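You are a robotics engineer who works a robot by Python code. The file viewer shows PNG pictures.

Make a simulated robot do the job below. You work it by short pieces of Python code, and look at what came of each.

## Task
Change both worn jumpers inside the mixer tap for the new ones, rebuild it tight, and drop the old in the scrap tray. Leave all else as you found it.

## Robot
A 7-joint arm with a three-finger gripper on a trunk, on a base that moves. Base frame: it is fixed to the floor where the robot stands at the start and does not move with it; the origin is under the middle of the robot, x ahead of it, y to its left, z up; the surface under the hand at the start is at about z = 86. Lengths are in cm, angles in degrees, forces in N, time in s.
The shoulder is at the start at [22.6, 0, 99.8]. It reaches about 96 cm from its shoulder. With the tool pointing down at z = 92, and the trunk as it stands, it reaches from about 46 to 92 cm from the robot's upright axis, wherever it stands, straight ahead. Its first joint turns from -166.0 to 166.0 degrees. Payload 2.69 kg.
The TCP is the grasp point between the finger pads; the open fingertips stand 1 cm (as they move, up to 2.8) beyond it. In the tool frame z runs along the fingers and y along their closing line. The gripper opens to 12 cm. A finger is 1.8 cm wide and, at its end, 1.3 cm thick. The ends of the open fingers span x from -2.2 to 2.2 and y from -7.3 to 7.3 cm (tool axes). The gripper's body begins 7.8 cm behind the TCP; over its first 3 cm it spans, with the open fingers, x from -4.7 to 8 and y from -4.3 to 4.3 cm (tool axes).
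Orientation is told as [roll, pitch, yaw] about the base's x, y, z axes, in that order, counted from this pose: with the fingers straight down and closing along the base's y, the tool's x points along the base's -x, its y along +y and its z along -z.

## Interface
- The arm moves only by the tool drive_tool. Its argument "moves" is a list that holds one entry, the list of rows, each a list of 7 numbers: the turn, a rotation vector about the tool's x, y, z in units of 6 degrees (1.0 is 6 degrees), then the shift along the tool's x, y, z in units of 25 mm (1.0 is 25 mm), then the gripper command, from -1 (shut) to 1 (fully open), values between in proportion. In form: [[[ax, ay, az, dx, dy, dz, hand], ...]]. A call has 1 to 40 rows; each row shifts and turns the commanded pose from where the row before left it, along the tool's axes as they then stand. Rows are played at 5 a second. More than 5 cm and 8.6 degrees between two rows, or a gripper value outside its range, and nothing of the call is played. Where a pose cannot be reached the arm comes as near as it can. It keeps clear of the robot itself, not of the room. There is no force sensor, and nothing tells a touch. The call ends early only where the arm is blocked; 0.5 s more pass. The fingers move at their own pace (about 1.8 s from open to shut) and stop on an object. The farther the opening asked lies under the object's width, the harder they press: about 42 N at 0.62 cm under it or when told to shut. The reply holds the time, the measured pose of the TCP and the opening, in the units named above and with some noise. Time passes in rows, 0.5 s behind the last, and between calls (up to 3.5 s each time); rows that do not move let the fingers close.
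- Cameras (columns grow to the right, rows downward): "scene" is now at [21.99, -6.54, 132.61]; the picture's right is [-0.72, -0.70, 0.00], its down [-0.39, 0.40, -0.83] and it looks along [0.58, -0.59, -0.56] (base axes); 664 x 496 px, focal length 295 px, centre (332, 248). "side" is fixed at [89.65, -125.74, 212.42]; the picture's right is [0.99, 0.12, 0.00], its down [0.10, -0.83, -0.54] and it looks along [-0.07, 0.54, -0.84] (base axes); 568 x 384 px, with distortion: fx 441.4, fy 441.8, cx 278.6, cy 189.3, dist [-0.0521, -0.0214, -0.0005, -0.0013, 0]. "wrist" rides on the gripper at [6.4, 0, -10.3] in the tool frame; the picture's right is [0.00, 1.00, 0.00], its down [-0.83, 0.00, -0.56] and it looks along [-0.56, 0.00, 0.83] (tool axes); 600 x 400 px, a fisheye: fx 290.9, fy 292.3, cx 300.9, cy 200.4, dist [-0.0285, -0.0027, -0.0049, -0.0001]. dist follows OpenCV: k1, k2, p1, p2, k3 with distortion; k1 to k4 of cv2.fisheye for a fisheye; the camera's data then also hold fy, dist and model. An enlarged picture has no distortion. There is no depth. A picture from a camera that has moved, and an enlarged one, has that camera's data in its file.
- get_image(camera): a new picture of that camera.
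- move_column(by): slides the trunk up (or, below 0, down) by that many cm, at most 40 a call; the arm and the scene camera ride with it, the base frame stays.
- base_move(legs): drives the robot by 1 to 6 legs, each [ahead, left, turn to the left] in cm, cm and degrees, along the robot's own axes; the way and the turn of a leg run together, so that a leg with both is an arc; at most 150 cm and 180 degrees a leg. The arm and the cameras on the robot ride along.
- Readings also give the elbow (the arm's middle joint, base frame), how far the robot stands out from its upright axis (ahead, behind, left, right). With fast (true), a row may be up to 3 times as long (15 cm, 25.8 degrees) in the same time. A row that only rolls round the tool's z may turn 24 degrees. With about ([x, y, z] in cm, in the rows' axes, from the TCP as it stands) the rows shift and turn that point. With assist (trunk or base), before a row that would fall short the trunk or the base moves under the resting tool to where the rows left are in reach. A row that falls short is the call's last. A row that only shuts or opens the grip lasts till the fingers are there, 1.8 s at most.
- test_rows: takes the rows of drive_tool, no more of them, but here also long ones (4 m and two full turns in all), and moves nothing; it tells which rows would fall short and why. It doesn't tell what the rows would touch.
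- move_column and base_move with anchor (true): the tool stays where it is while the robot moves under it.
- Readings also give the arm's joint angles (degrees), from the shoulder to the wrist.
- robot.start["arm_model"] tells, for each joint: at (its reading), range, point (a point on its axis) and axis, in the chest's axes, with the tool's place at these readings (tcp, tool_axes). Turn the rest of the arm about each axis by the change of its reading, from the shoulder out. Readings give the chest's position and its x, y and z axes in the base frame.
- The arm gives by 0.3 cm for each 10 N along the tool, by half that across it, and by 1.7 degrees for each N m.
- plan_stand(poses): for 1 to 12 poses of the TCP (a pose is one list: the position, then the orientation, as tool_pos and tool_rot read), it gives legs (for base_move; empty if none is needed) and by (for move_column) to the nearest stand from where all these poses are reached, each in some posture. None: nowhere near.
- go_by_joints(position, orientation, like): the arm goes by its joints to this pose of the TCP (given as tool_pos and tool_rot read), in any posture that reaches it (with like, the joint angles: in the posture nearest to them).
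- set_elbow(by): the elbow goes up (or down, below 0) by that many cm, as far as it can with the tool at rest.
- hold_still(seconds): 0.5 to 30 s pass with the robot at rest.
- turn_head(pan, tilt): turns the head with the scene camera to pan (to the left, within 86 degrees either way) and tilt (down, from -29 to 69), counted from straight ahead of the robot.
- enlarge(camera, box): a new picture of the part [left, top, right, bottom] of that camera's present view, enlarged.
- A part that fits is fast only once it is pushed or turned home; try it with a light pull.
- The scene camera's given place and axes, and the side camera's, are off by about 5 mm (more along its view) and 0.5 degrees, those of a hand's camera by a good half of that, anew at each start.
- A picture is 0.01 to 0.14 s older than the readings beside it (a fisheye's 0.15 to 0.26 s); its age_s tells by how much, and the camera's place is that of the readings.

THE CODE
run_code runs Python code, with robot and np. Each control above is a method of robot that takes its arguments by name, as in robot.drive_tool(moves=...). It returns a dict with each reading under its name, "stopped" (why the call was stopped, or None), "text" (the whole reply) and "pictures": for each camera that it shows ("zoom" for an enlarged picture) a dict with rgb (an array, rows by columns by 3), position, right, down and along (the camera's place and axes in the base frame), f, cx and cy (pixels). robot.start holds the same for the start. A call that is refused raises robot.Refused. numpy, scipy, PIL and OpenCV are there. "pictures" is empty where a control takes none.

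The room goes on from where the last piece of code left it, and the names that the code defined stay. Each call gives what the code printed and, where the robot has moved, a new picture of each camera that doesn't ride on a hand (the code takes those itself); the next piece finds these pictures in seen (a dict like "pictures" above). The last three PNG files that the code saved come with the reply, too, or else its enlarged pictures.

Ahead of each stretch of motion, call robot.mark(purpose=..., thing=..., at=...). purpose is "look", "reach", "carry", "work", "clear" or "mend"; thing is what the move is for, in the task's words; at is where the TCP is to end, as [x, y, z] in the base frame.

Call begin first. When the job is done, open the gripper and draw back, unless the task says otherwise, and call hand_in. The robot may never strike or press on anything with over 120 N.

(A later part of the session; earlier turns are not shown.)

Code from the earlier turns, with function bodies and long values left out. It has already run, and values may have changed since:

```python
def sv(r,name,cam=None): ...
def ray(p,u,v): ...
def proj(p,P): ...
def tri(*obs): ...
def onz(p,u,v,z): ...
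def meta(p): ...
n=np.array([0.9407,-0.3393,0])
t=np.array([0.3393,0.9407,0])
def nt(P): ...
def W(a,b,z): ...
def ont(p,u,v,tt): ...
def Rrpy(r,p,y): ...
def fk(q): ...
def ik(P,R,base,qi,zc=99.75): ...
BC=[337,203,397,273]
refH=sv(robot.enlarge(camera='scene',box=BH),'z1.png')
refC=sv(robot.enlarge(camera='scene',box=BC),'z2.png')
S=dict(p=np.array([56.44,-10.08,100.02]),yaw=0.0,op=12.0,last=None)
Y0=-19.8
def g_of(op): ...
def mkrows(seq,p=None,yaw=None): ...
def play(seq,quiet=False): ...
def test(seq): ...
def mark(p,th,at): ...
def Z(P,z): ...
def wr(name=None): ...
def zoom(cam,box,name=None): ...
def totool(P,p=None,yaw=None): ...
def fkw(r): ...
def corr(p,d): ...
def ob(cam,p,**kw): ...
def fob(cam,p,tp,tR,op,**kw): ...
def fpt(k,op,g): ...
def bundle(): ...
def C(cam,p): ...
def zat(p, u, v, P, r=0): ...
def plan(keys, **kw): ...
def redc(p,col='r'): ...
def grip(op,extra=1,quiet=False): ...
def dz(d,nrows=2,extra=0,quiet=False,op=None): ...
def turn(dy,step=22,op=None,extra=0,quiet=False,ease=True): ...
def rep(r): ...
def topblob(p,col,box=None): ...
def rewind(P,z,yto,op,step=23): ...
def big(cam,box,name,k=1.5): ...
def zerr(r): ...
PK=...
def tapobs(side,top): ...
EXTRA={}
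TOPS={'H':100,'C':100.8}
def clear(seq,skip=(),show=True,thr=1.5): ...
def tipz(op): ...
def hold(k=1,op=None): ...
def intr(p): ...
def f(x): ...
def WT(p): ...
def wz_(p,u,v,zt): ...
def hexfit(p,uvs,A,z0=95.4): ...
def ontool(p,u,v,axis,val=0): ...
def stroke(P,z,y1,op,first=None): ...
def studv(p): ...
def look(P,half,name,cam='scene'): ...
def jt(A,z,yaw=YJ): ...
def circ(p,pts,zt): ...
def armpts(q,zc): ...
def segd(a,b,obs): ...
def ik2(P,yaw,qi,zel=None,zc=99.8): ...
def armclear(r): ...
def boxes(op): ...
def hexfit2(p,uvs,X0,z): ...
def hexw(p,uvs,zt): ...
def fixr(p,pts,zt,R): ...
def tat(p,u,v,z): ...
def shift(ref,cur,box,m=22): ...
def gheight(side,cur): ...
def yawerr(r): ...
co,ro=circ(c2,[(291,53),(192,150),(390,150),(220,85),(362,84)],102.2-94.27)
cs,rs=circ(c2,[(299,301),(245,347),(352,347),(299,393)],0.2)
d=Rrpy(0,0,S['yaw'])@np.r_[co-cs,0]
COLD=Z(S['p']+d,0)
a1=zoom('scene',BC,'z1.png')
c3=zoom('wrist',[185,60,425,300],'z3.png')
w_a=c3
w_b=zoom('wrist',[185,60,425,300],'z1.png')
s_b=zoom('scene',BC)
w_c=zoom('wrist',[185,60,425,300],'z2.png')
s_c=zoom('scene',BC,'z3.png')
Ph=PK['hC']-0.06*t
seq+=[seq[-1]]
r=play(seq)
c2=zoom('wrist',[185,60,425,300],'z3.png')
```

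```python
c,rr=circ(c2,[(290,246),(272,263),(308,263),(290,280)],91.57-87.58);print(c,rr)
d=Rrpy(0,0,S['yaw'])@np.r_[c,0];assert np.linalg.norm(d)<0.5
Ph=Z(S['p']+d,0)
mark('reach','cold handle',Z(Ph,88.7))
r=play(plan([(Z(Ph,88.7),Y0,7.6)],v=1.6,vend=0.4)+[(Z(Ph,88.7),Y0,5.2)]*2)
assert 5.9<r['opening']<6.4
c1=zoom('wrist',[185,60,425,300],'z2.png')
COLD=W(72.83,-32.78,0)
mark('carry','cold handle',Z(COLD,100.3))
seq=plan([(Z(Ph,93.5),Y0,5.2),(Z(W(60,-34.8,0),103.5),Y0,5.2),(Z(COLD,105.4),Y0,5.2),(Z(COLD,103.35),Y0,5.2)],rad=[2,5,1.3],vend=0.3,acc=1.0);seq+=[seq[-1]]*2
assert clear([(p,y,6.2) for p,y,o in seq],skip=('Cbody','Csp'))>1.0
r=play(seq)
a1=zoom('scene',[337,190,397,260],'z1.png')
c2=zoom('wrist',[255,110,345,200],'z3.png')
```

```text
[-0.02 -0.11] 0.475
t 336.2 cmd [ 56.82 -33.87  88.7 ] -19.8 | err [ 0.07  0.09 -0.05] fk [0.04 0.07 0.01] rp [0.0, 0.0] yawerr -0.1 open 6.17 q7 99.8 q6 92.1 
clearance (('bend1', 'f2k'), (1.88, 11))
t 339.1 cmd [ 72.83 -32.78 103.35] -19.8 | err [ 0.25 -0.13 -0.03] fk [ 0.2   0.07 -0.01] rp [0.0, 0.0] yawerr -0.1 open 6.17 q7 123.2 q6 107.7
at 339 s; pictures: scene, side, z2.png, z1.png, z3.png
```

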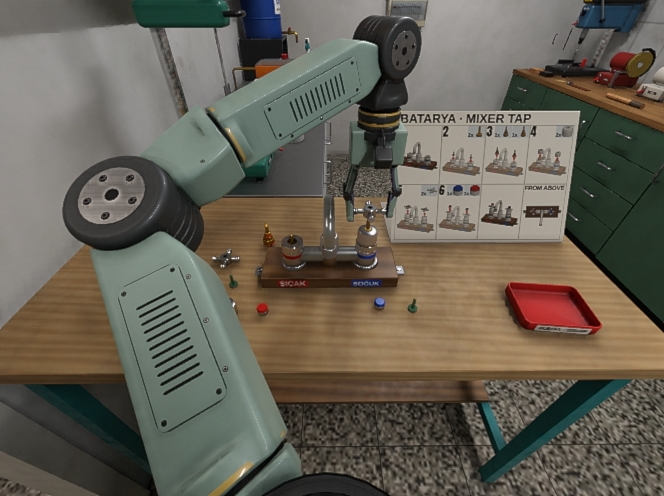

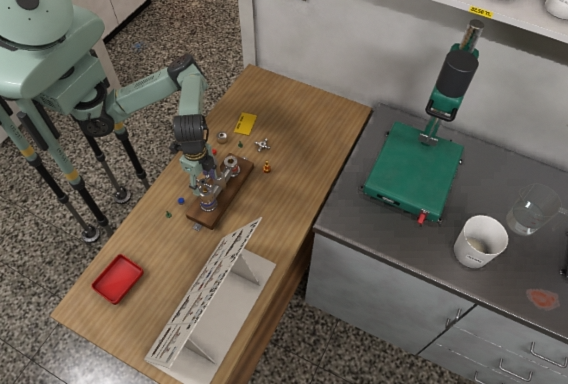

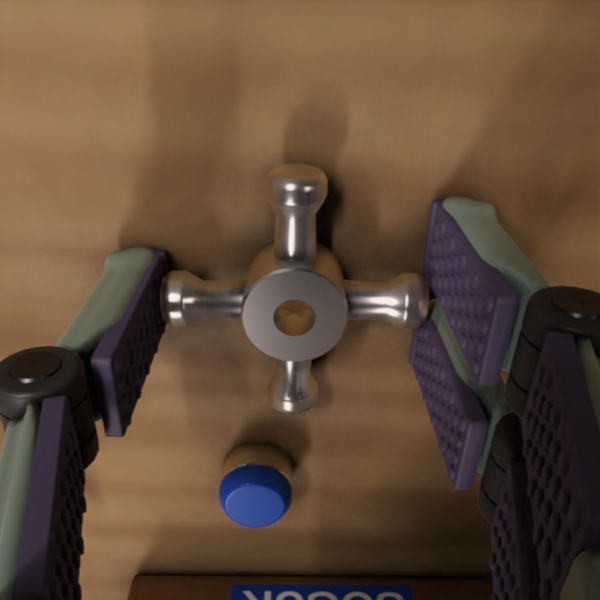

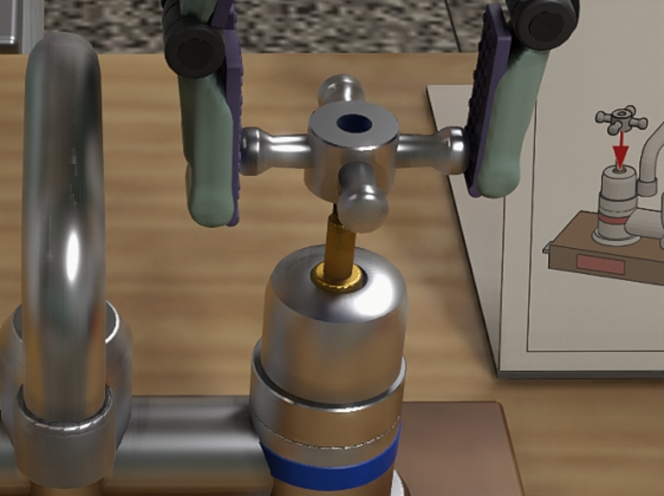

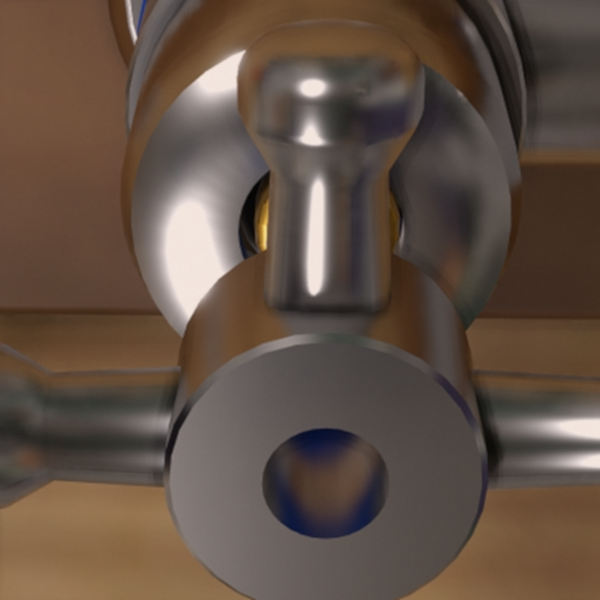

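```python
c3=zoom('wrist',[255,75,345,165],'z2.png')
print('hole',circ(c2,[(325,428),(262,483),(389,483),(326,538)],1.12),'hub',circ(c2,[(325,334),(164,478),(487,478),(210,375),(440,375)],1.14))
print('gland',wz_(c2,255,222,103.35-97.38),wz_(c2,399,222,103.35-97.38))
pS=C('scene',a1)
print('scene hole',nt(onz(pS,352.5,122.5,103.35-1.12)),'gland',nt(onz(pS,338,272,97.38)),'spindle',zat(pS,341,228,W(72.9,0,0)))
```

```text
hole (array([ 0.01, -0.01]), 0.467) hub (array([ 0.02, -0.02]), 1.187)
gland [ 0.05 -0.66  5.97] [0.06 0.71 5.97]
scene hole [ 72.82 -32.7  102.23] gland [ 72.86 -32.71  97.38] spindle [ 72.9  -32.68  98.83]
at 339 s; pictures: z2.png
```

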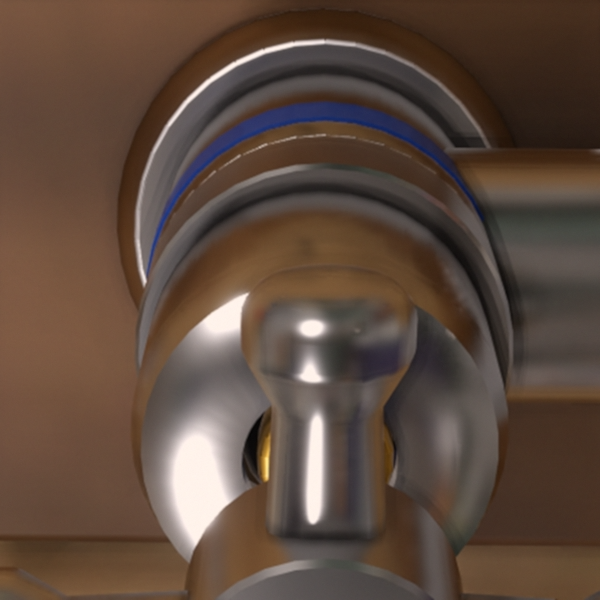

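```python
rim=[(322,163),(136,345),(513,345),(195,217),(452,217)]
print(circ(c3,rim,103.35-94.27),fixr(c3,rim,103.35-94.27,2.17))
co=fixr(c3,rim,103.35-94.27,2.17)
d=Rrpy(0,0,S['yaw'])@np.r_[0.5*(co+[0.055,0.025])-[0.015,-0.015],0];print(nt(d));assert np.linalg.norm(d)<0.25
COLD=Z(S['p']+d,0)
r=play([(Z(COLD,z),Y0,5.2) for z in (103.1,102.75,102.4,102.05,101.75,101.75)])
c2=zoom('wrist',[255,110,345,200],'z3.png')
if zerr(r)<0.18:
    r=play([(Z(COLD,z),Y0,5.2) for z in (101.3,100.8,100.4,100.1,99.85,99.85)])
a1=zoom('scene',BC,'z1.png')
c3=zoom('wrist',[185,60,425,300],'z2.png')
```

```text
(array([-0.05,  0.02]), 2.176) [-0.05  0.02]
[0.01 0.04 0.  ]
t 340.5 cmd [ 72.85 -32.74 101.75] -19.8 | err [ 0.19  0.01 -0.07] fk [0.19 0.08 0.05] rp [0.0, 0.0] yawerr 0.0 open 6.17 q7 122.7 q6 106.5 
t 341.7 cmd [ 72.85 -32.74  99.85] -19.8 | err [ 0.11 -0.08  0.45] fk [ 0.07 -0.03  0.43] rp [-0.1, -0.2] yawerr 0.0 open 6.17 q7 122.5 q6 104.6
at 342 s; pictures: scene, side, z3.png, z1.png, z2.png
```

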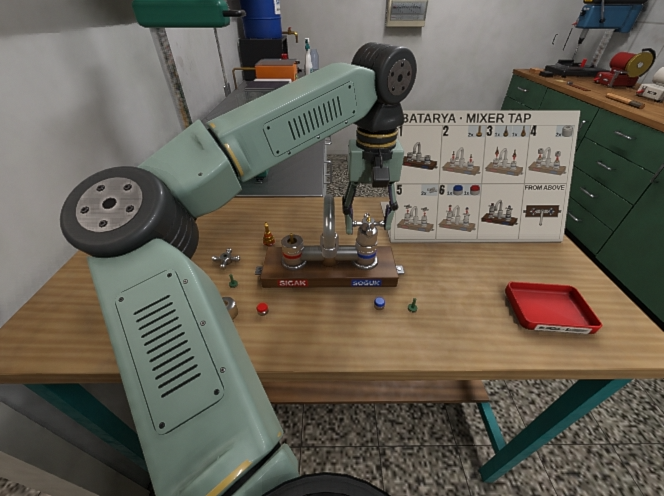

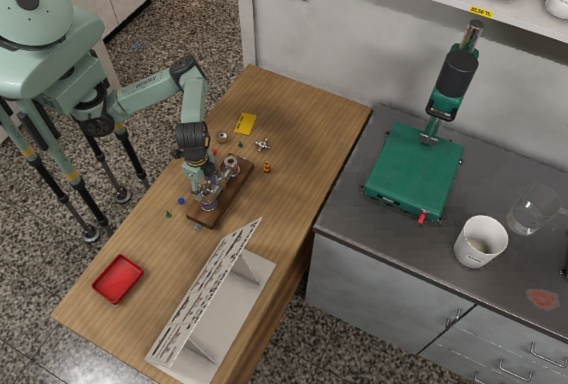

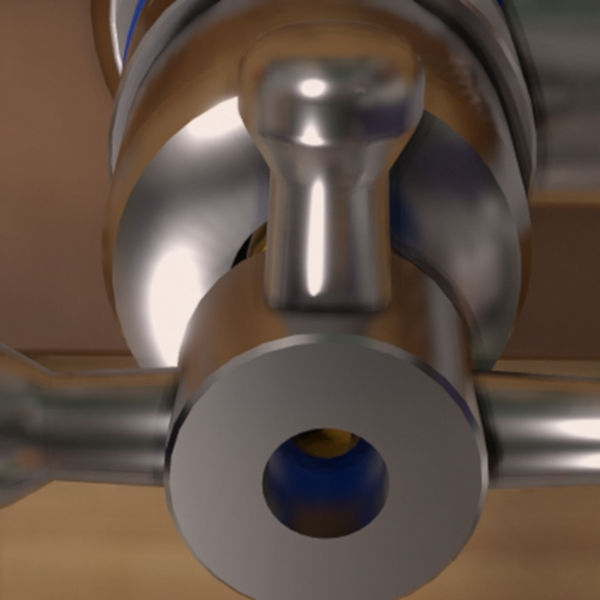

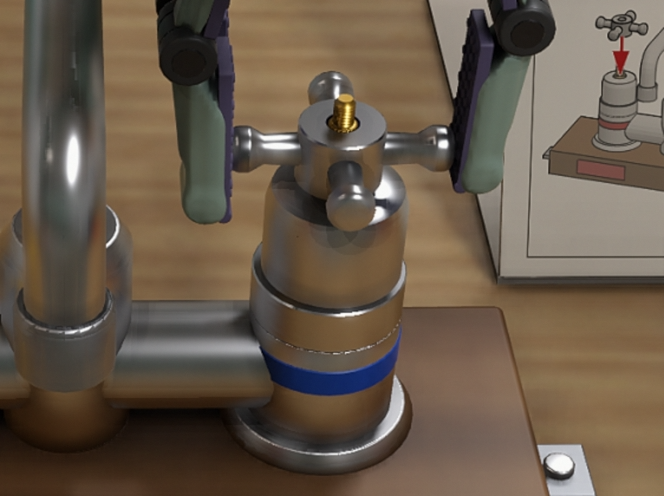

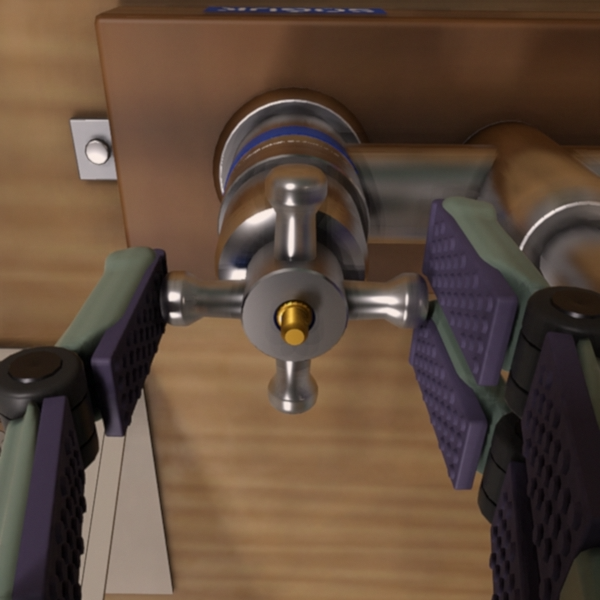

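```python
mark('clear','cold handle',Z(COLD,104))
r=play([(Z(COLD,100.2),Y0,5.2),(Z(COLD,100.28),Y0,7.4)],quiet=True)
TOPS['C']=100
Pb=PK['bC']+0.05*n-0.1*t
mark('reach','blue button',Z(Pb,89.08))
seq=plan([(Z(COLD,104.3),Y0,7.4),(Z(W(64.5,-36,0),103.5),25,4.0),(Z(Pb,94.5),70.2,4.0),(Z(Pb,91.3),70.2,4.0)],rad=[1.3,5,1.5],vend=0.5);seq+=[seq[-1]]
assert clear(seq,skip=('Ch2',),thr=3)>1.0
r=play(seq);armclear(r)
c2=zoom('wrist',[215,90,395,270],'z3.png')
```

```text
clearance [(('riser', 'f2k'), (1.24, 0)), (('bend1', 'f2k'), (1.24, 0)), (('bend2', 'f2k'), (1.24, 0)), (('top', 'f2k'), (1.26, 0))]
t 346.2 cmd [ 63.05 -34.8   91.3 ] 70.2 | err [ 0.23 -0.05 -0.02] fk [0.05 0.09 0.  ] rp [0.0, -0.1] yawerr -0.1 open 3.93 q7 17.5 q6 92.7 
elbow [ 49.1  -1.5 111.8] forearm axis to spout 8.6 elbow to spout 27.0 upper 25.3
at 346 s; pictures: scene, side, z3.png
```

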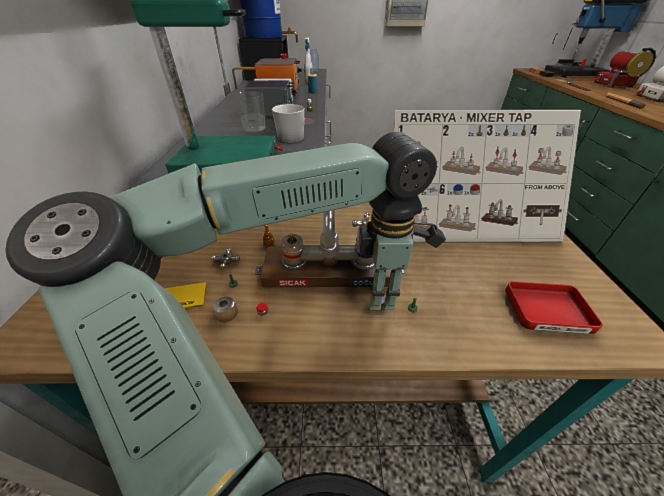

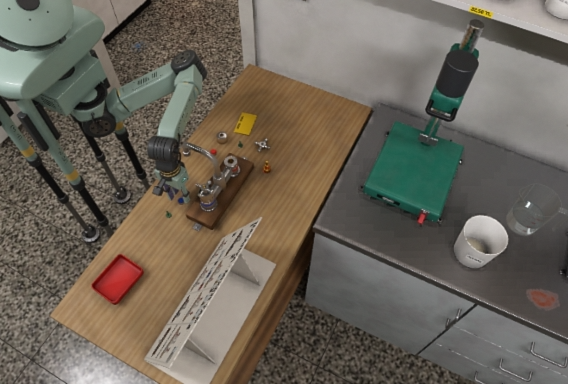

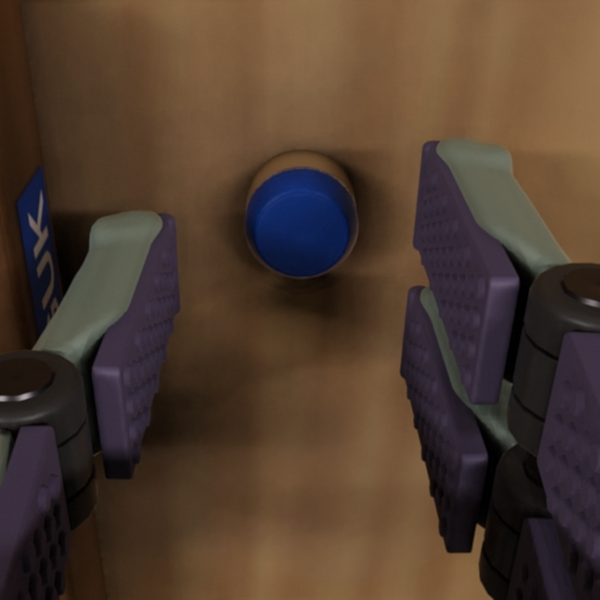

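```python
c,rr=circ(c2,[(302,189),(255,232),(349,232),(302,276)],91.3-87.4);print(c,rr)
d=Rrpy(0,0,S['yaw'])@np.r_[c-[0.0,0.04],0];assert np.linalg.norm(d)<0.5
Pb=Z(S['p']+d,0)
mark('reach','blue button',Z(Pb,89.08))
r=play(plan([(Z(Pb,89.08),70.2,4.0)],v=1.5,vend=0.4)+[(Z(Pb,89.08),70.2,1.0)]*2)
assert 1.85<r['opening']<2.1
c1=zoom('wrist',[215,90,395,270],'z2.png')
COLD=W(72.85,-32.76,0)
mark('carry','blue button',Z(COLD,102.8))
seq=plan([(Z(Pb,93),70.2,1.0),(Z(W(64.5,-35.5,0),104.5),130,1.0),(Z(COLD,105.8),255,1.0),(Z(COLD,103.6),266,1.0)],rad=[2,5,1.2],vend=0.3);seq+=[seq[-1]]*2
assert clear([(p,y,2.0) for p,y,o in seq],skip=('Csp',),thr=2.5)>1.0
r=play(seq)
a1=zoom('scene',[337,190,397,260],'z1.png')
c2=zoom('wrist',[250,75,350,205],'z3.png')
```

```text
[0.09 0.14] 0.848
t 348.3 cmd [ 62.95 -34.89  89.08] 70.2 | err [ 0.15 -0.14  0.06] fk [ 0.13  0.06 -0.07] rp [0.1, -0.1] yawerr -0.1 open 1.96 q7 16.9 q6 90.9 
clearance [(('Ch1', 'f2'), (1.8, 30)), (('Ch1', 'f1'), (1.8, 30)), (('Ch2', 'f2'), (1.83, 30)), (('Ch2', 'f1'), (1.9, 28))]
t 354.6 cmd [ 72.85 -32.76 103.6 ] 266.0 | err [ 0.16 -0.19 -0.14] fk [ 0.09 -0.03 -0.  ] rp [0.1, 0.1] yawerr -0.1 open 1.96 q7 -158.1 q6 99.9
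at 355 s; pictures: scene, side, z2.png, z1.png, z3.png
```

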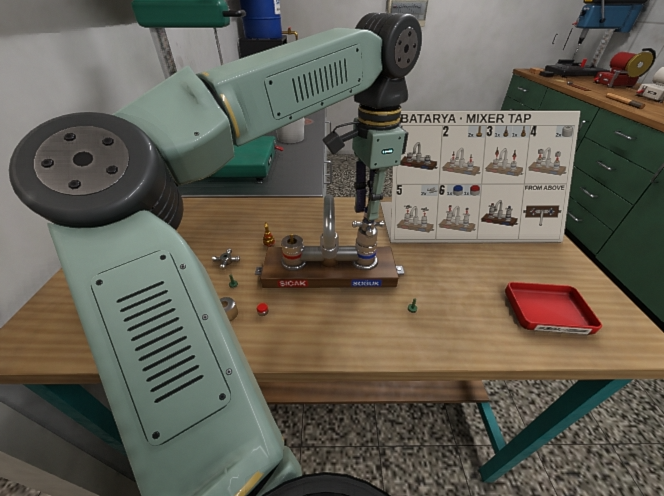

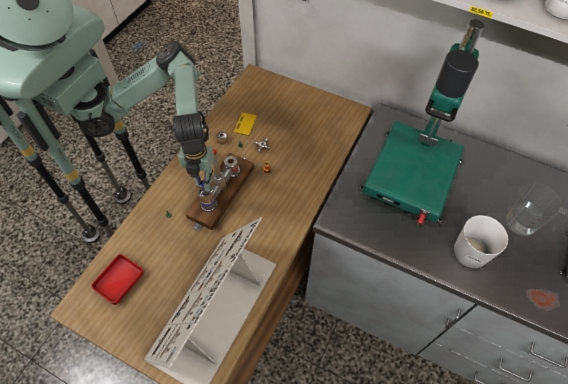

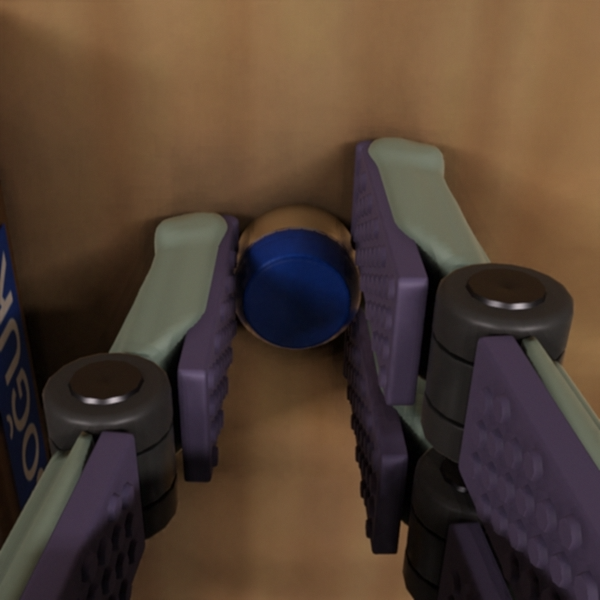

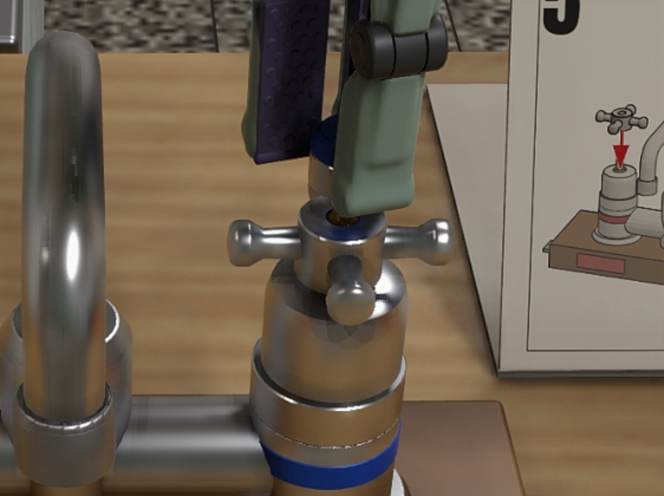

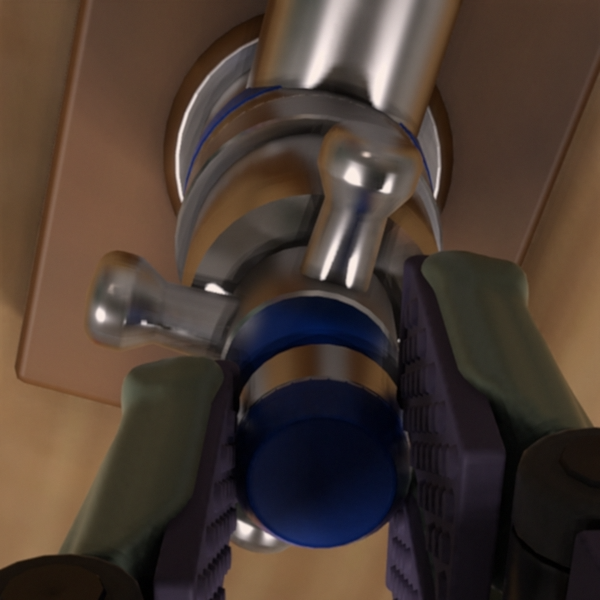

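```python
za=103.55
print('hub',fixr(c2,[(313,290),(250,314),(380,320),(225,355)],za-99.17,1.18))
print('rim',fixr(c2,[(305,119),(175,245),(441,245),(215,160)],za-94.27,2.17))
print('button bottom',fixr(c2,[(318,344),(262,363),(375,365)],3.29,1.04),'top',circ(c2,[(321,418),(247,481),(396,481),(321,547)],1.68))
pS=C('scene',a1);print('scene: button left',zat(pS,309,178,W(72.9,0,0)),'hub left',zat(pS,299,222,W(72.9,0,0)),'hub right',zat(pS,386,222,W(72.9,0,0)))
```

```text
hub [-0.01 -0.07]
rim [-0.1  -0.12]
button bottom [-0.12 -0.  ] top (array([-0.1 ,  0.04]), 0.843)
scene: button left [ 72.9  -31.71 100.42] hub left [ 72.9  -31.54  99.  ] hub right [ 72.9  -33.9   98.98]
at 355 s; pictures: none, as the robot has not moved
```

```python
COLD=Z(S['p']+Rrpy(0,0,S['yaw'])@np.array([0.05,-0.09,0]),0);print(nt(COLD))
r=play([(Z(COLD,z),266,1.0) for z in (103.5,103.25,103.0,102.8,102.7,102.7)])
zc=S['p'][2]+zerr(r);print('rests at',zc)
c2=zoom('wrist',[250,75,350,205],'z3.png')
if zc<103.05:
    mark('work','blue button',Z(COLD,102.45))
    r=play(stroke(COLD,102.6,-60,1.0))
    r=play([(Z(COLD,103.15),-60,1.0)]*2);print(zerr(r))
a1=zoom('scene',BC,'z1.png')
```

```text
[ 72.75 -32.74   0.  ]
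t 355.9 cmd [ 72.75 -32.74 102.7 ] 266.0 | err [0.1  0.03 0.13] fk [ 0.04 -0.02  0.17] rp [0.2, 0.1] yawerr -0.2 open 1.96 q7 -158.5 q6 99.1 
rests at 102.85033372781014
t 359.5 cmd [ 72.75 -32.74 102.6 ] -60.0 | err [0.1  0.03 0.29] fk [ 0.13 -0.03  0.25] rp [-0.2, -0.1] yawerr 0.1 open 1.96 q7 161.3 q6 111.5 
t 360.0 cmd [ 72.75 -32.74 103.15] -60.0 | err [ 0.12  0.03 -0.25] fk [ 0.19  0.05 -0.3 ] rp [-0.3, 0.0] yawerr 0.1 open 1.96 q7 161.4 q6 111.7 
-0.2756197642682565
at 360 s; pictures: scene, side, z3.png, z1.png
```

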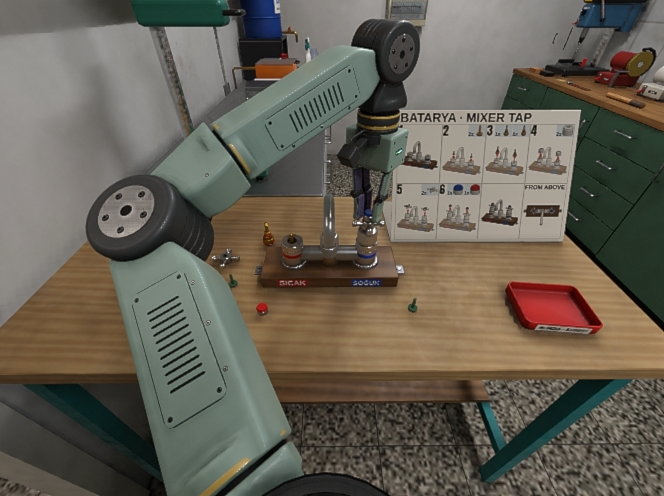

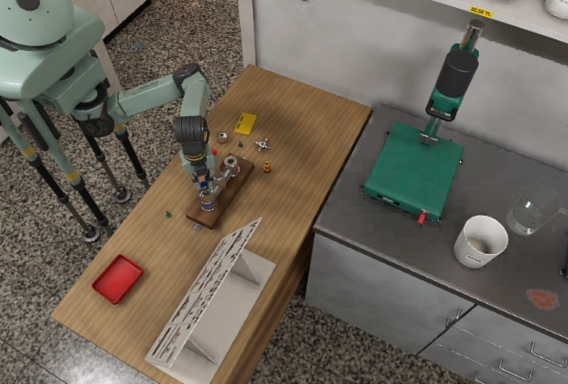

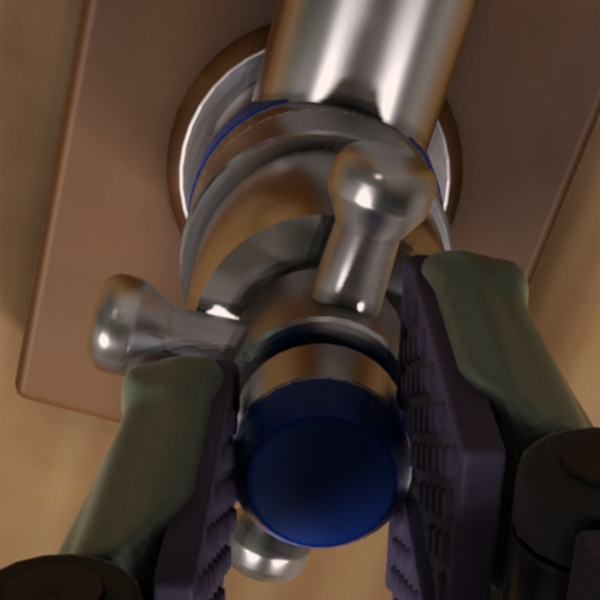

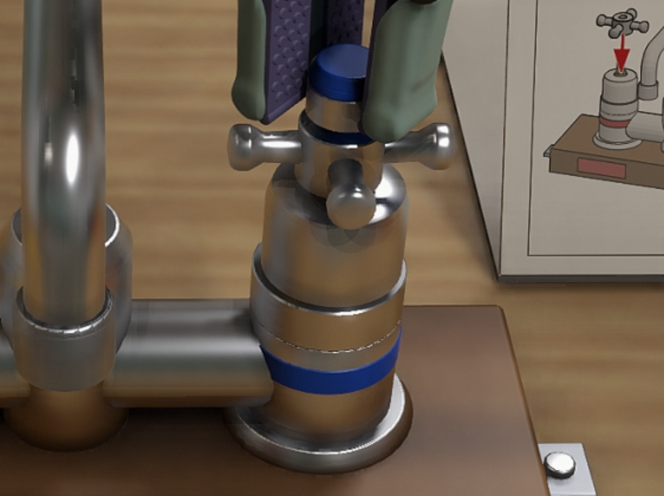

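```python
REFB={'C':refC,'H':refH}
def bheight(side,cur):
    col='b' if side=='C' else 'r';u0=346 if side=='C' else 312
    def topv(p):
        a=p['rgb'].astype(float)[20:130,u0-8:u0+8]
        f=(a[...,2]-a[...,0]) if col=='b' else (a[...,0]-2*a[...,1])
        f=f.mean(1);ref=np.sort(f)[-25:].mean();base=np.median(f[:8]);th=0.5*(ref+base)
        i=int(np.argmax(f>th));return 20+i-(f[i]-th)/(f[i]-f[i-1])
    b=shift(REFB[side],cur,(262,350,400,440),8)
    h=(topv(REFB[side])+b[0]-topv(cur))/31.3;print('  button above old height %.3f'%h,b);return h
h=bheight('C',a1)
mark('work','blue button',Z(COLD,102.45))
for i in range(3):
    zg=102.45+0.31-0.09*i
    r=play(([(Z(COLD,102.85),-60,1.0)] if i==0 else [])+rewind(COLD,zg,266,3.4)+[(Z(COLD,zg),266,1.0)],quiet=True)
    r=play(stroke(COLD,zg-0.17,-60,1.0))
    a1=zoom('scene',BC,'z1.png');h=bheight('C',a1)
    if yawerr(r)>0.6: break
```

```text
button above old height 0.332 (-0.64, 0.99)
t 368.9 cmd [ 72.75 -32.74 102.59] -60.0 | err [0.06 0.04 0.15] fk [ 0.14 -0.03  0.06] rp [0.0, 0.0] yawerr -0.3 open 1.96 q7 162.2 q6 110.2 
  button above old height 0.233 (-2.08, 0.99)
t 377.6 cmd [ 72.75 -32.74 102.5 ] -60.0 | err [ 0.12 -0.05  0.08] fk [ 0.1  -0.08  0.11] rp [-0.3, -0.2] yawerr -0.4 open 1.96 q7 162.5 q6 109.6 
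  button above old height 0.130 (-2.96, 1.0)
t 386.1 cmd [ 72.75 -32.74 102.41] -60.0 | err [ 0.05 -0.05  0.01] fk [ 0.04 -0.03  0.14] rp [-0.4, -0.1] yawerr -0.1 open 1.97 q7 162.0 q6 110.1 
  button above old height 0.027 (-1.19, 1.0)
at 386 s; pictures: scene, side, z1.png
```

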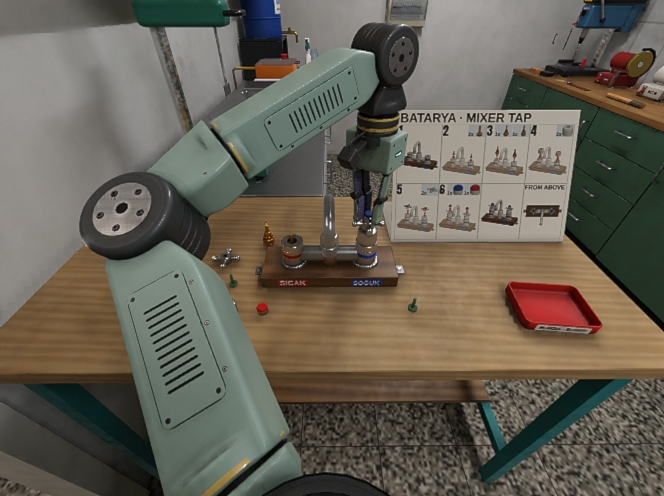

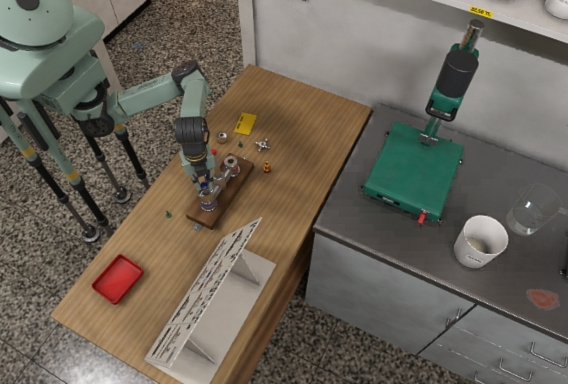

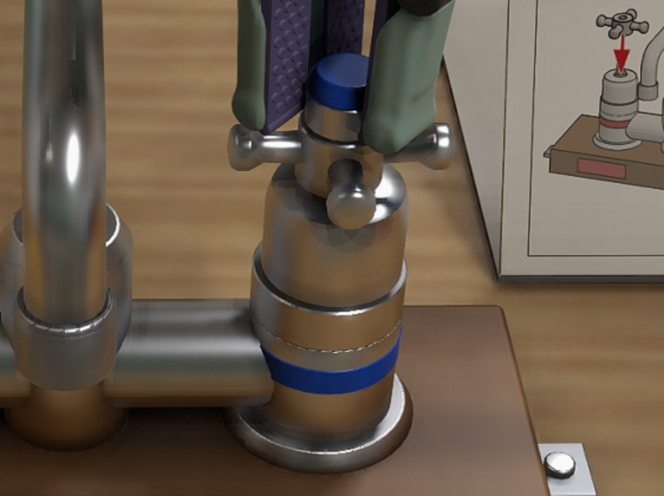

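```python
r=play(rewind(COLD,102.47,266,3.4)+[(Z(COLD,102.47),266,0.0),(Z(COLD,102.47),266,0.0)])
y0=yawerr(r)
r=play(stroke(COLD,102.38,146,0.0))
for i in range(10):
    if yawerr(r)-y0>0.6: break
    r=play([(Z(COLD,102.38),S['yaw']-a,0.0) for a in (7,14)])
a1=zoom('scene',BC,'z1.png');h=bheight('C',a1)
c2=zoom('wrist',[250,75,350,205],'z3.png')
```

```text
t 391.5 cmd [ 72.75 -32.74 102.47] 266.0 | err [ 0.05 -0.01 -0.04] fk [ 0.01 -0.    0.06] rp [0.0, 0.0] yawerr -0.2 open 1.98 q7 -158.9 q6 99.4 
t 393.3 cmd [ 72.75 -32.74 102.38] 146.0 | err [0.16 0.03 0.  ] fk [0.09 0.01 0.12] rp [0.0, 0.3] yawerr -0.2 open 1.98 q7 -43.3 q6 108.3 
t 394.2 cmd [ 72.75 -32.74 102.38] 132.0 | err [ 0.17  0.02 -0.01] fk [0.14 0.06 0.11] rp [-0.1, 0.2] yawerr 0.0 open 1.98 q7 -29.4 q6 108.3 
t 395.0 cmd [ 72.75 -32.74 102.38] 118.0 | err [ 0.18  0.01 -0.01] fk [0.11 0.   0.1 ] rp [-0.1, 0.1] yawerr 0.0 open 1.98 q7 -15.5 q6 108.4 
t 395.7 cmd [ 72.75 -32.74 102.38] 104.0 | err [ 0.18  0.02 -0.01] fk [0.11 0.   0.11] rp [0.0, 0.0] yawerr 0.0 open 1.98 q7 -1.4 q6 108.4 
t 396.5 cmd [ 72.75 -32.74 102.38] 90.0 | err [ 0.17  0.04 -0.02] fk [ 0.12  0.01 -0.01] rp [-0.2, 0.2] yawerr 0.4 open 1.98 q7 12.0 q6 108.4 
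t 397.4 cmd [ 72.75 -32.74 102.38] 76.0 | err [ 0.2  -0.01 -0.02] fk [ 0.23 -0.    0.03] rp [-0.2, -0.1] yawerr 0.3 open 1.98 q7 26.1 q6 108.4 
t 398.2 cmd [ 72.75 -32.74 102.38] 62.0 | err [ 0.16 -0.03 -0.03] fk [0.16 0.02 0.  ] rp [-0.2, 0.0] yawerr 0.1 open 1.98 q7 40.4 q6 108.5 
t 399.0 cmd [ 72.75 -32.74 102.38] 48.0 | err [ 0.15 -0.03 -0.04] fk [ 0.22 -0.03  0.1 ] rp [-0.3, 0.1] yawerr 0.5 open 1.98 q7 53.9 q6 108.3 
  button above old height 0.884 (2.11, 1.0)
at 399 s; pictures: scene, side, z1.png, z3.png
```

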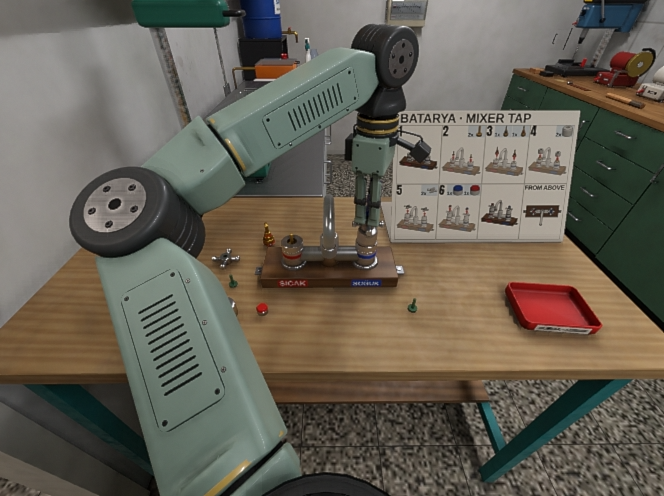

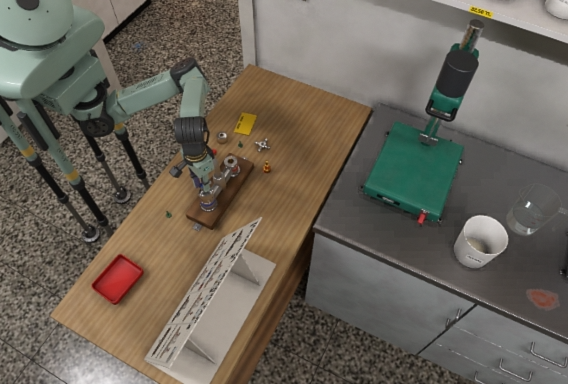

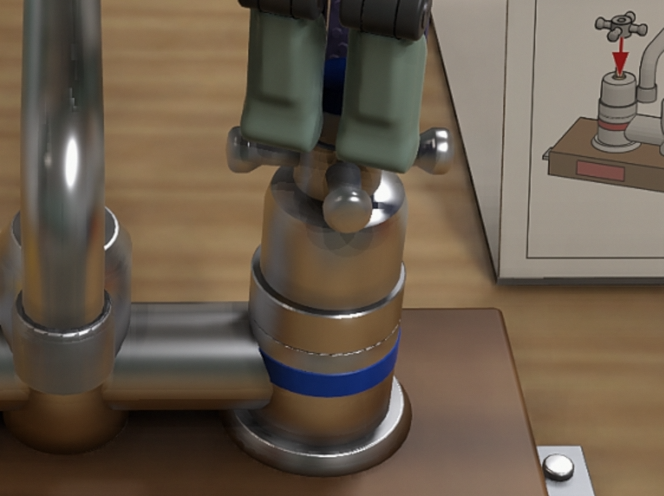

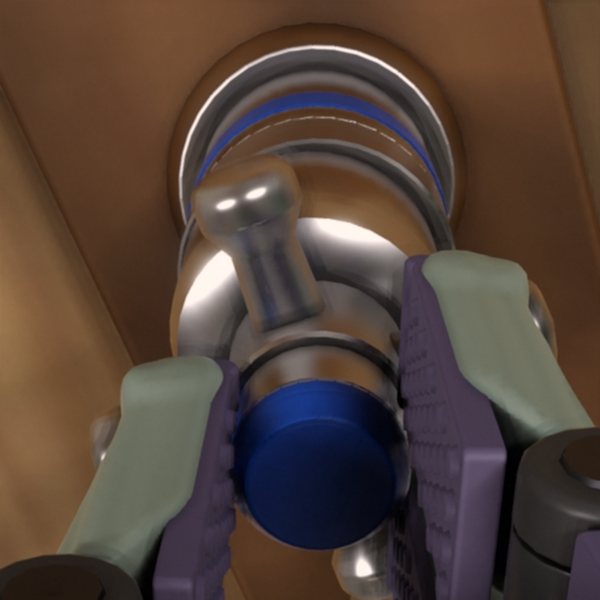

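```python
w_a=c2
for i in range(4):
    r=play([(Z(COLD,102.36),S['yaw']-a,0.0) for a in (8,17)])
    if yawerr(r)>1.0: break
a1=zoom('scene',BC,'z1.png');h=bheight('C',a1)
c2=zoom('wrist',[250,75,350,205],'z3.png')
```

```text
t 399.9 cmd [ 72.75 -32.74 102.36] 31.0 | err [ 0.07 -0.2  -0.04] fk [ 0.22 -0.13  0.12] rp [-0.2, -0.2] yawerr 0.4 open 1.98 q7 71.2 q6 107.3 
t 400.7 cmd [ 72.75 -32.74 102.36] 14.0 | err [ 0.08 -0.18 -0.05] fk [ 0.26 -0.04  0.05] rp [-0.2, -0.3] yawerr 0.3 open 1.94 q7 87.6 q6 109.2 
t 401.4 cmd [ 72.75 -32.74 102.36] -3.0 | err [ 0.04 -0.17 -0.05] fk [ 0.12 -0.05 -0.01] rp [0.2, 0.3] yawerr 0.7 open 1.99 q7 104.8 q6 108.3 
t 402.2 cmd [ 72.75 -32.74 102.36] -20.0 | err [ 0.08 -0.18 -0.06] fk [0.04 0.08 0.06] rp [-0.4, 0.0] yawerr 0.2 open 1.97 q7 122.2 q6 108.4 
  button above old height -0.010 (0.59, 1.0)
at 402 s; pictures: scene, side, z1.png, z3.png
```

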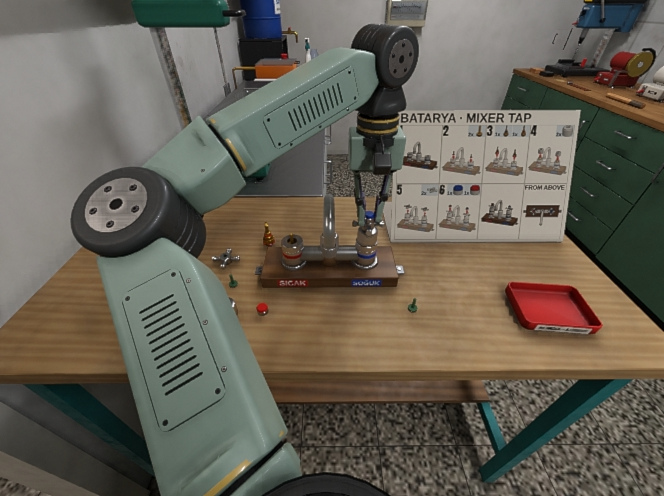

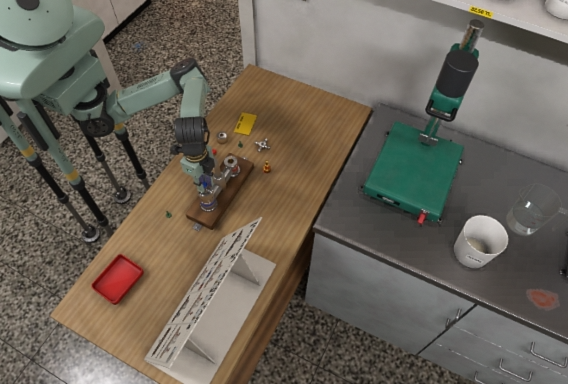

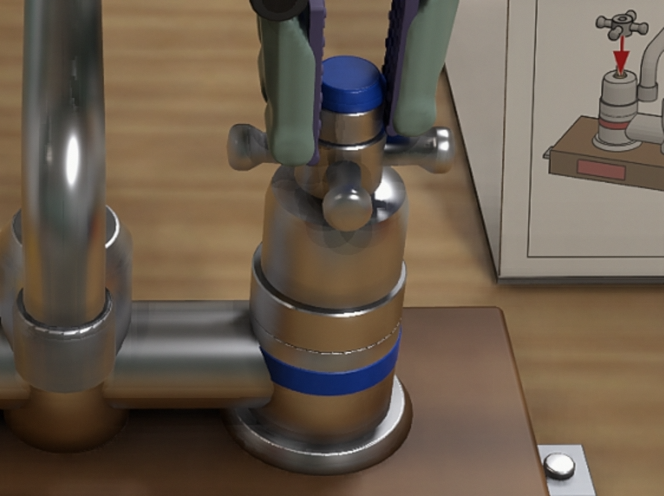

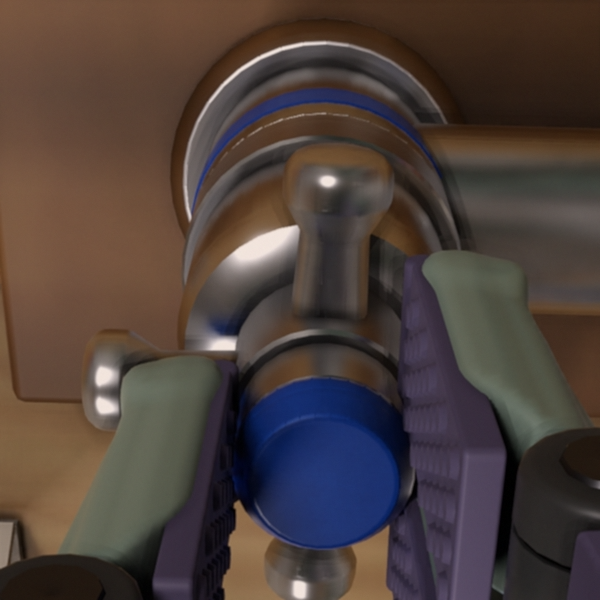

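```python
mark('clear','blue button',Z(COLD,105.5))
r=play([(Z(COLD,102.42),-20,3.6)],quiet=True)
TOPS['C']=100.8
Pg=PK['gH']
mark('reach','hot headgear',Z(Pg,89.58))
seq=plan([(Z(COLD,105.6),-20,3.6),(W(80.5,-28.5,105),55,4.0),(W(82.5,-13,100.5),140,4.0),(Z(Pg,97.5),159.8,4.0),(Z(Pg,95.6),159.8,4.0)],rad=[1.3,5,3,1],vend=0.4);seq+=[seq[-1]]*2
assert clear(seq,skip=('Csp','Ch'),thr=3)>1.0
r=play(seq);armclear(r)
c2=zoom('wrist',[215,70,395,250],'z2.png')
a1=zoom('scene',BC,'z1.png');bheight('C',a1)
```

```text
clearance [(('gH', 'f2'), (1.74, 26)), (('gH', 'f1'), (1.74, 26)), (('riser', 'f2'), (2.42, 5)), (('bend1', 'f2'), (2.42, 5))]
t 408.8 cmd [ 82.5 -10.5  95.6] 159.8 | err [ 0.13  0.   -0.11] fk [ 0.05  0.03 -0.1 ] rp [0.3, 0.0] yawerr -0.2 open 3.95 q7 -19.1 q6 95.5 
elbow [ 47.8  -1.5 114.2] forearm axis to spout 20.4 elbow to spout 28.4 upper 26.4
  button above old height -0.031 (3.02, 1.0)
at 409 s; pictures: scene, side, z2.png, z1.png
```

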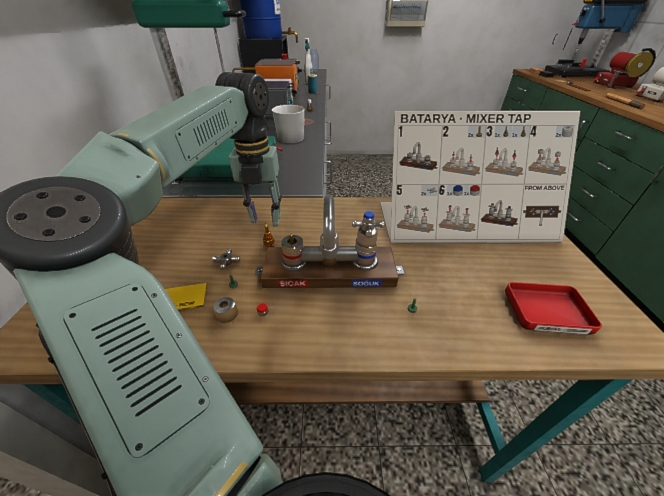

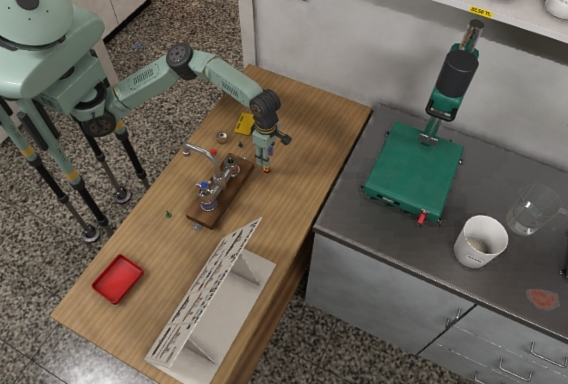

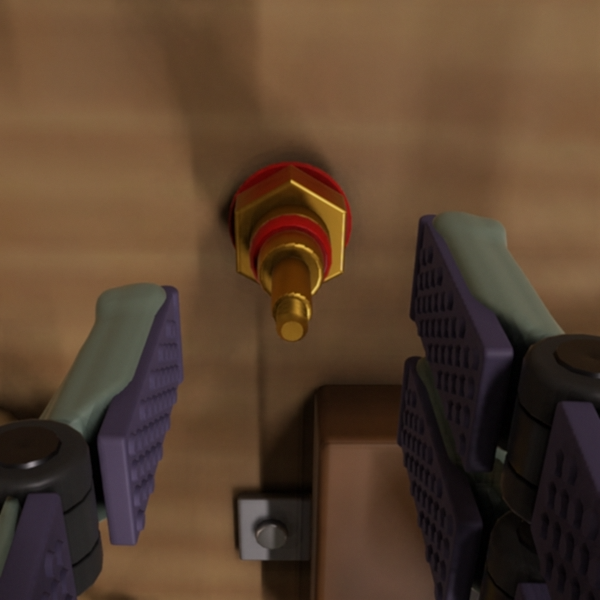

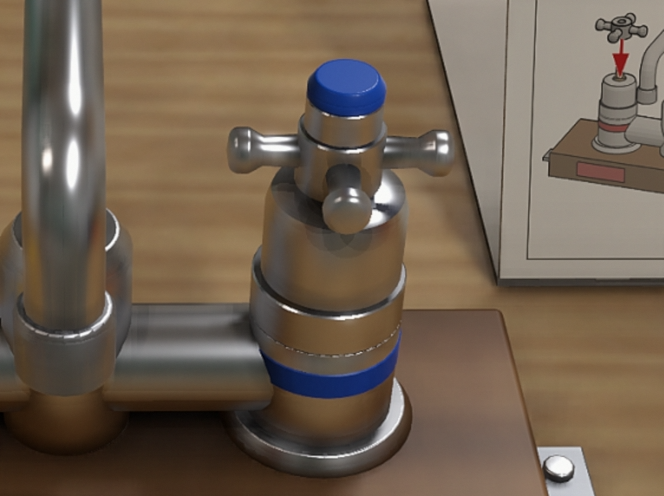

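```python
c,rr,an=hexw(c2,[(292,180),(236,211),(344,211),(237,270),(342,272)],95.52-87.66);print(c,rr,an,wz_(c2,291,331,95.52-92.1))
d=Rrpy(0,0,S['yaw'])@np.r_[c+[0.15,0],0];assert np.linalg.norm(d)<0.5
Pg=Z(S['p']+d,0);YG=S['yaw']-an
mark('reach','hot headgear',Z(Pg,89.58))
seq=plan([(Z(Pg,93.5),YG,4.0),(Z(Pg,89.58),YG,4.0)],v=2.5,vend=0.35);seq+=[seq[-1]]
r=play(seq)
c2=zoom('wrist',[215,90,395,270],'z2.png')
```

```text
[-0.2  -0.07] 1.39 0.1 [-0.19 -0.05  3.42]
t 410.1 cmd [ 82.45 -10.43  89.58] 159.7 | err [ 0.13 -0.08 -0.02] fk [ 0.08 -0.07 -0.08] rp [0.2, -0.1] yawerr -0.1 open 3.95 q7 -21.1 q6 90.2
at 410 s; pictures: scene, side, z2.png
```

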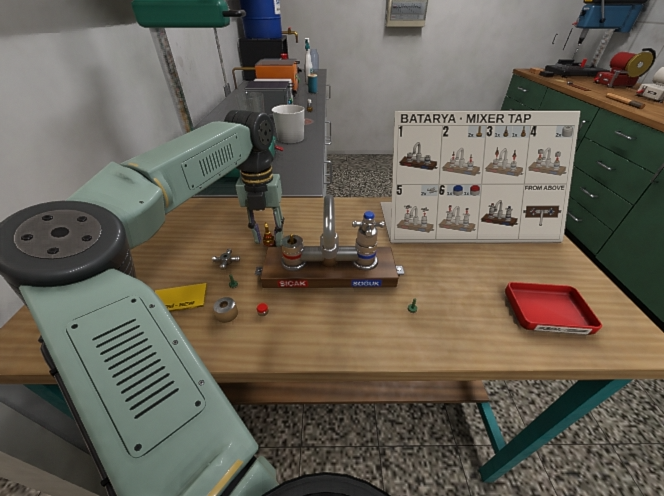

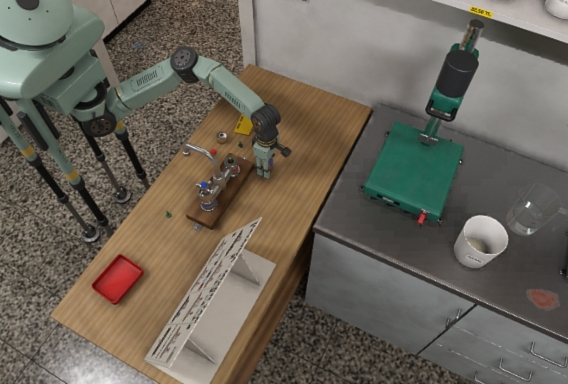

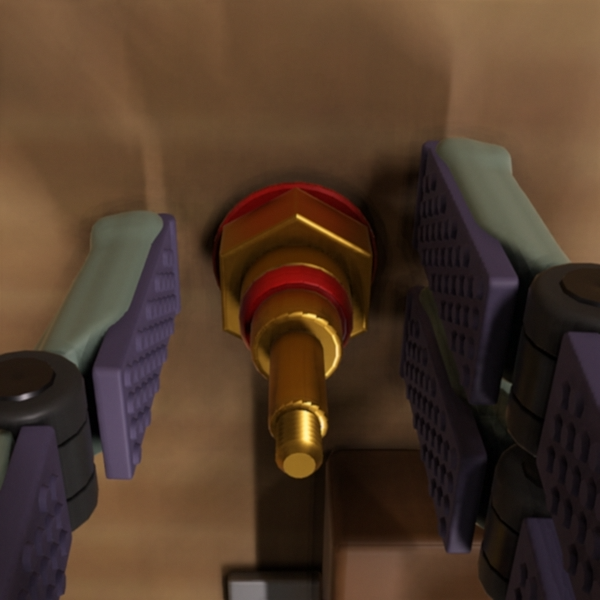

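```python
r=play(hold(2,1.2));assert 2.4<r['opening']<2.6
del EXTRA['gH']
HOT=W(72.85,-17.72,0)
mark('carry','hot headgear',Z(HOT,100.4))
seq=plan([(Z(Pg,94.5),YG,1.2),(W(80.5,-12,102.3),215,1.2),(Z(HOT,102.6),279.8,1.2),(Z(HOT,100.4),279.8,1.2)],rad=[2.5,5,1.4],vend=0.3,acc=1.0);seq+=[seq[-1]]*2
assert clear([(p,y,2.5) for p,y,o in seq],skip=('Hbody','Hsp'),thr=3)>1.2
r=play(seq)
a1=big('scene',[270,215,315,260],'z1.png',1.3)
c2=zoom('wrist',[255,100,345,190],'z2.png')
```

```text
t 411.3 cmd [ 82.45 -10.43  89.58] 159.7 | err [ 0.22 -0.16 -0.01] fk [0.1  0.   0.05] rp [0.2, 0.0] yawerr -0.1 open 2.49 q7 -21.1 q6 90.2 
clearance [(('bend2', 'body'), (2.85, 22)), (('top', 'body'), (2.85, 22))]
t 416.0 cmd [ 72.85 -17.72 100.4 ] 279.8 | err [ 0.13 -0.17 -0.06] fk [ 0.08  0.04 -0.11] rp [-0.2, -0.1] yawerr -0.3 open 2.49 q7 -156.9 q6 100.0
at 416 s; pictures: scene, side, z1.png, z2.png
```

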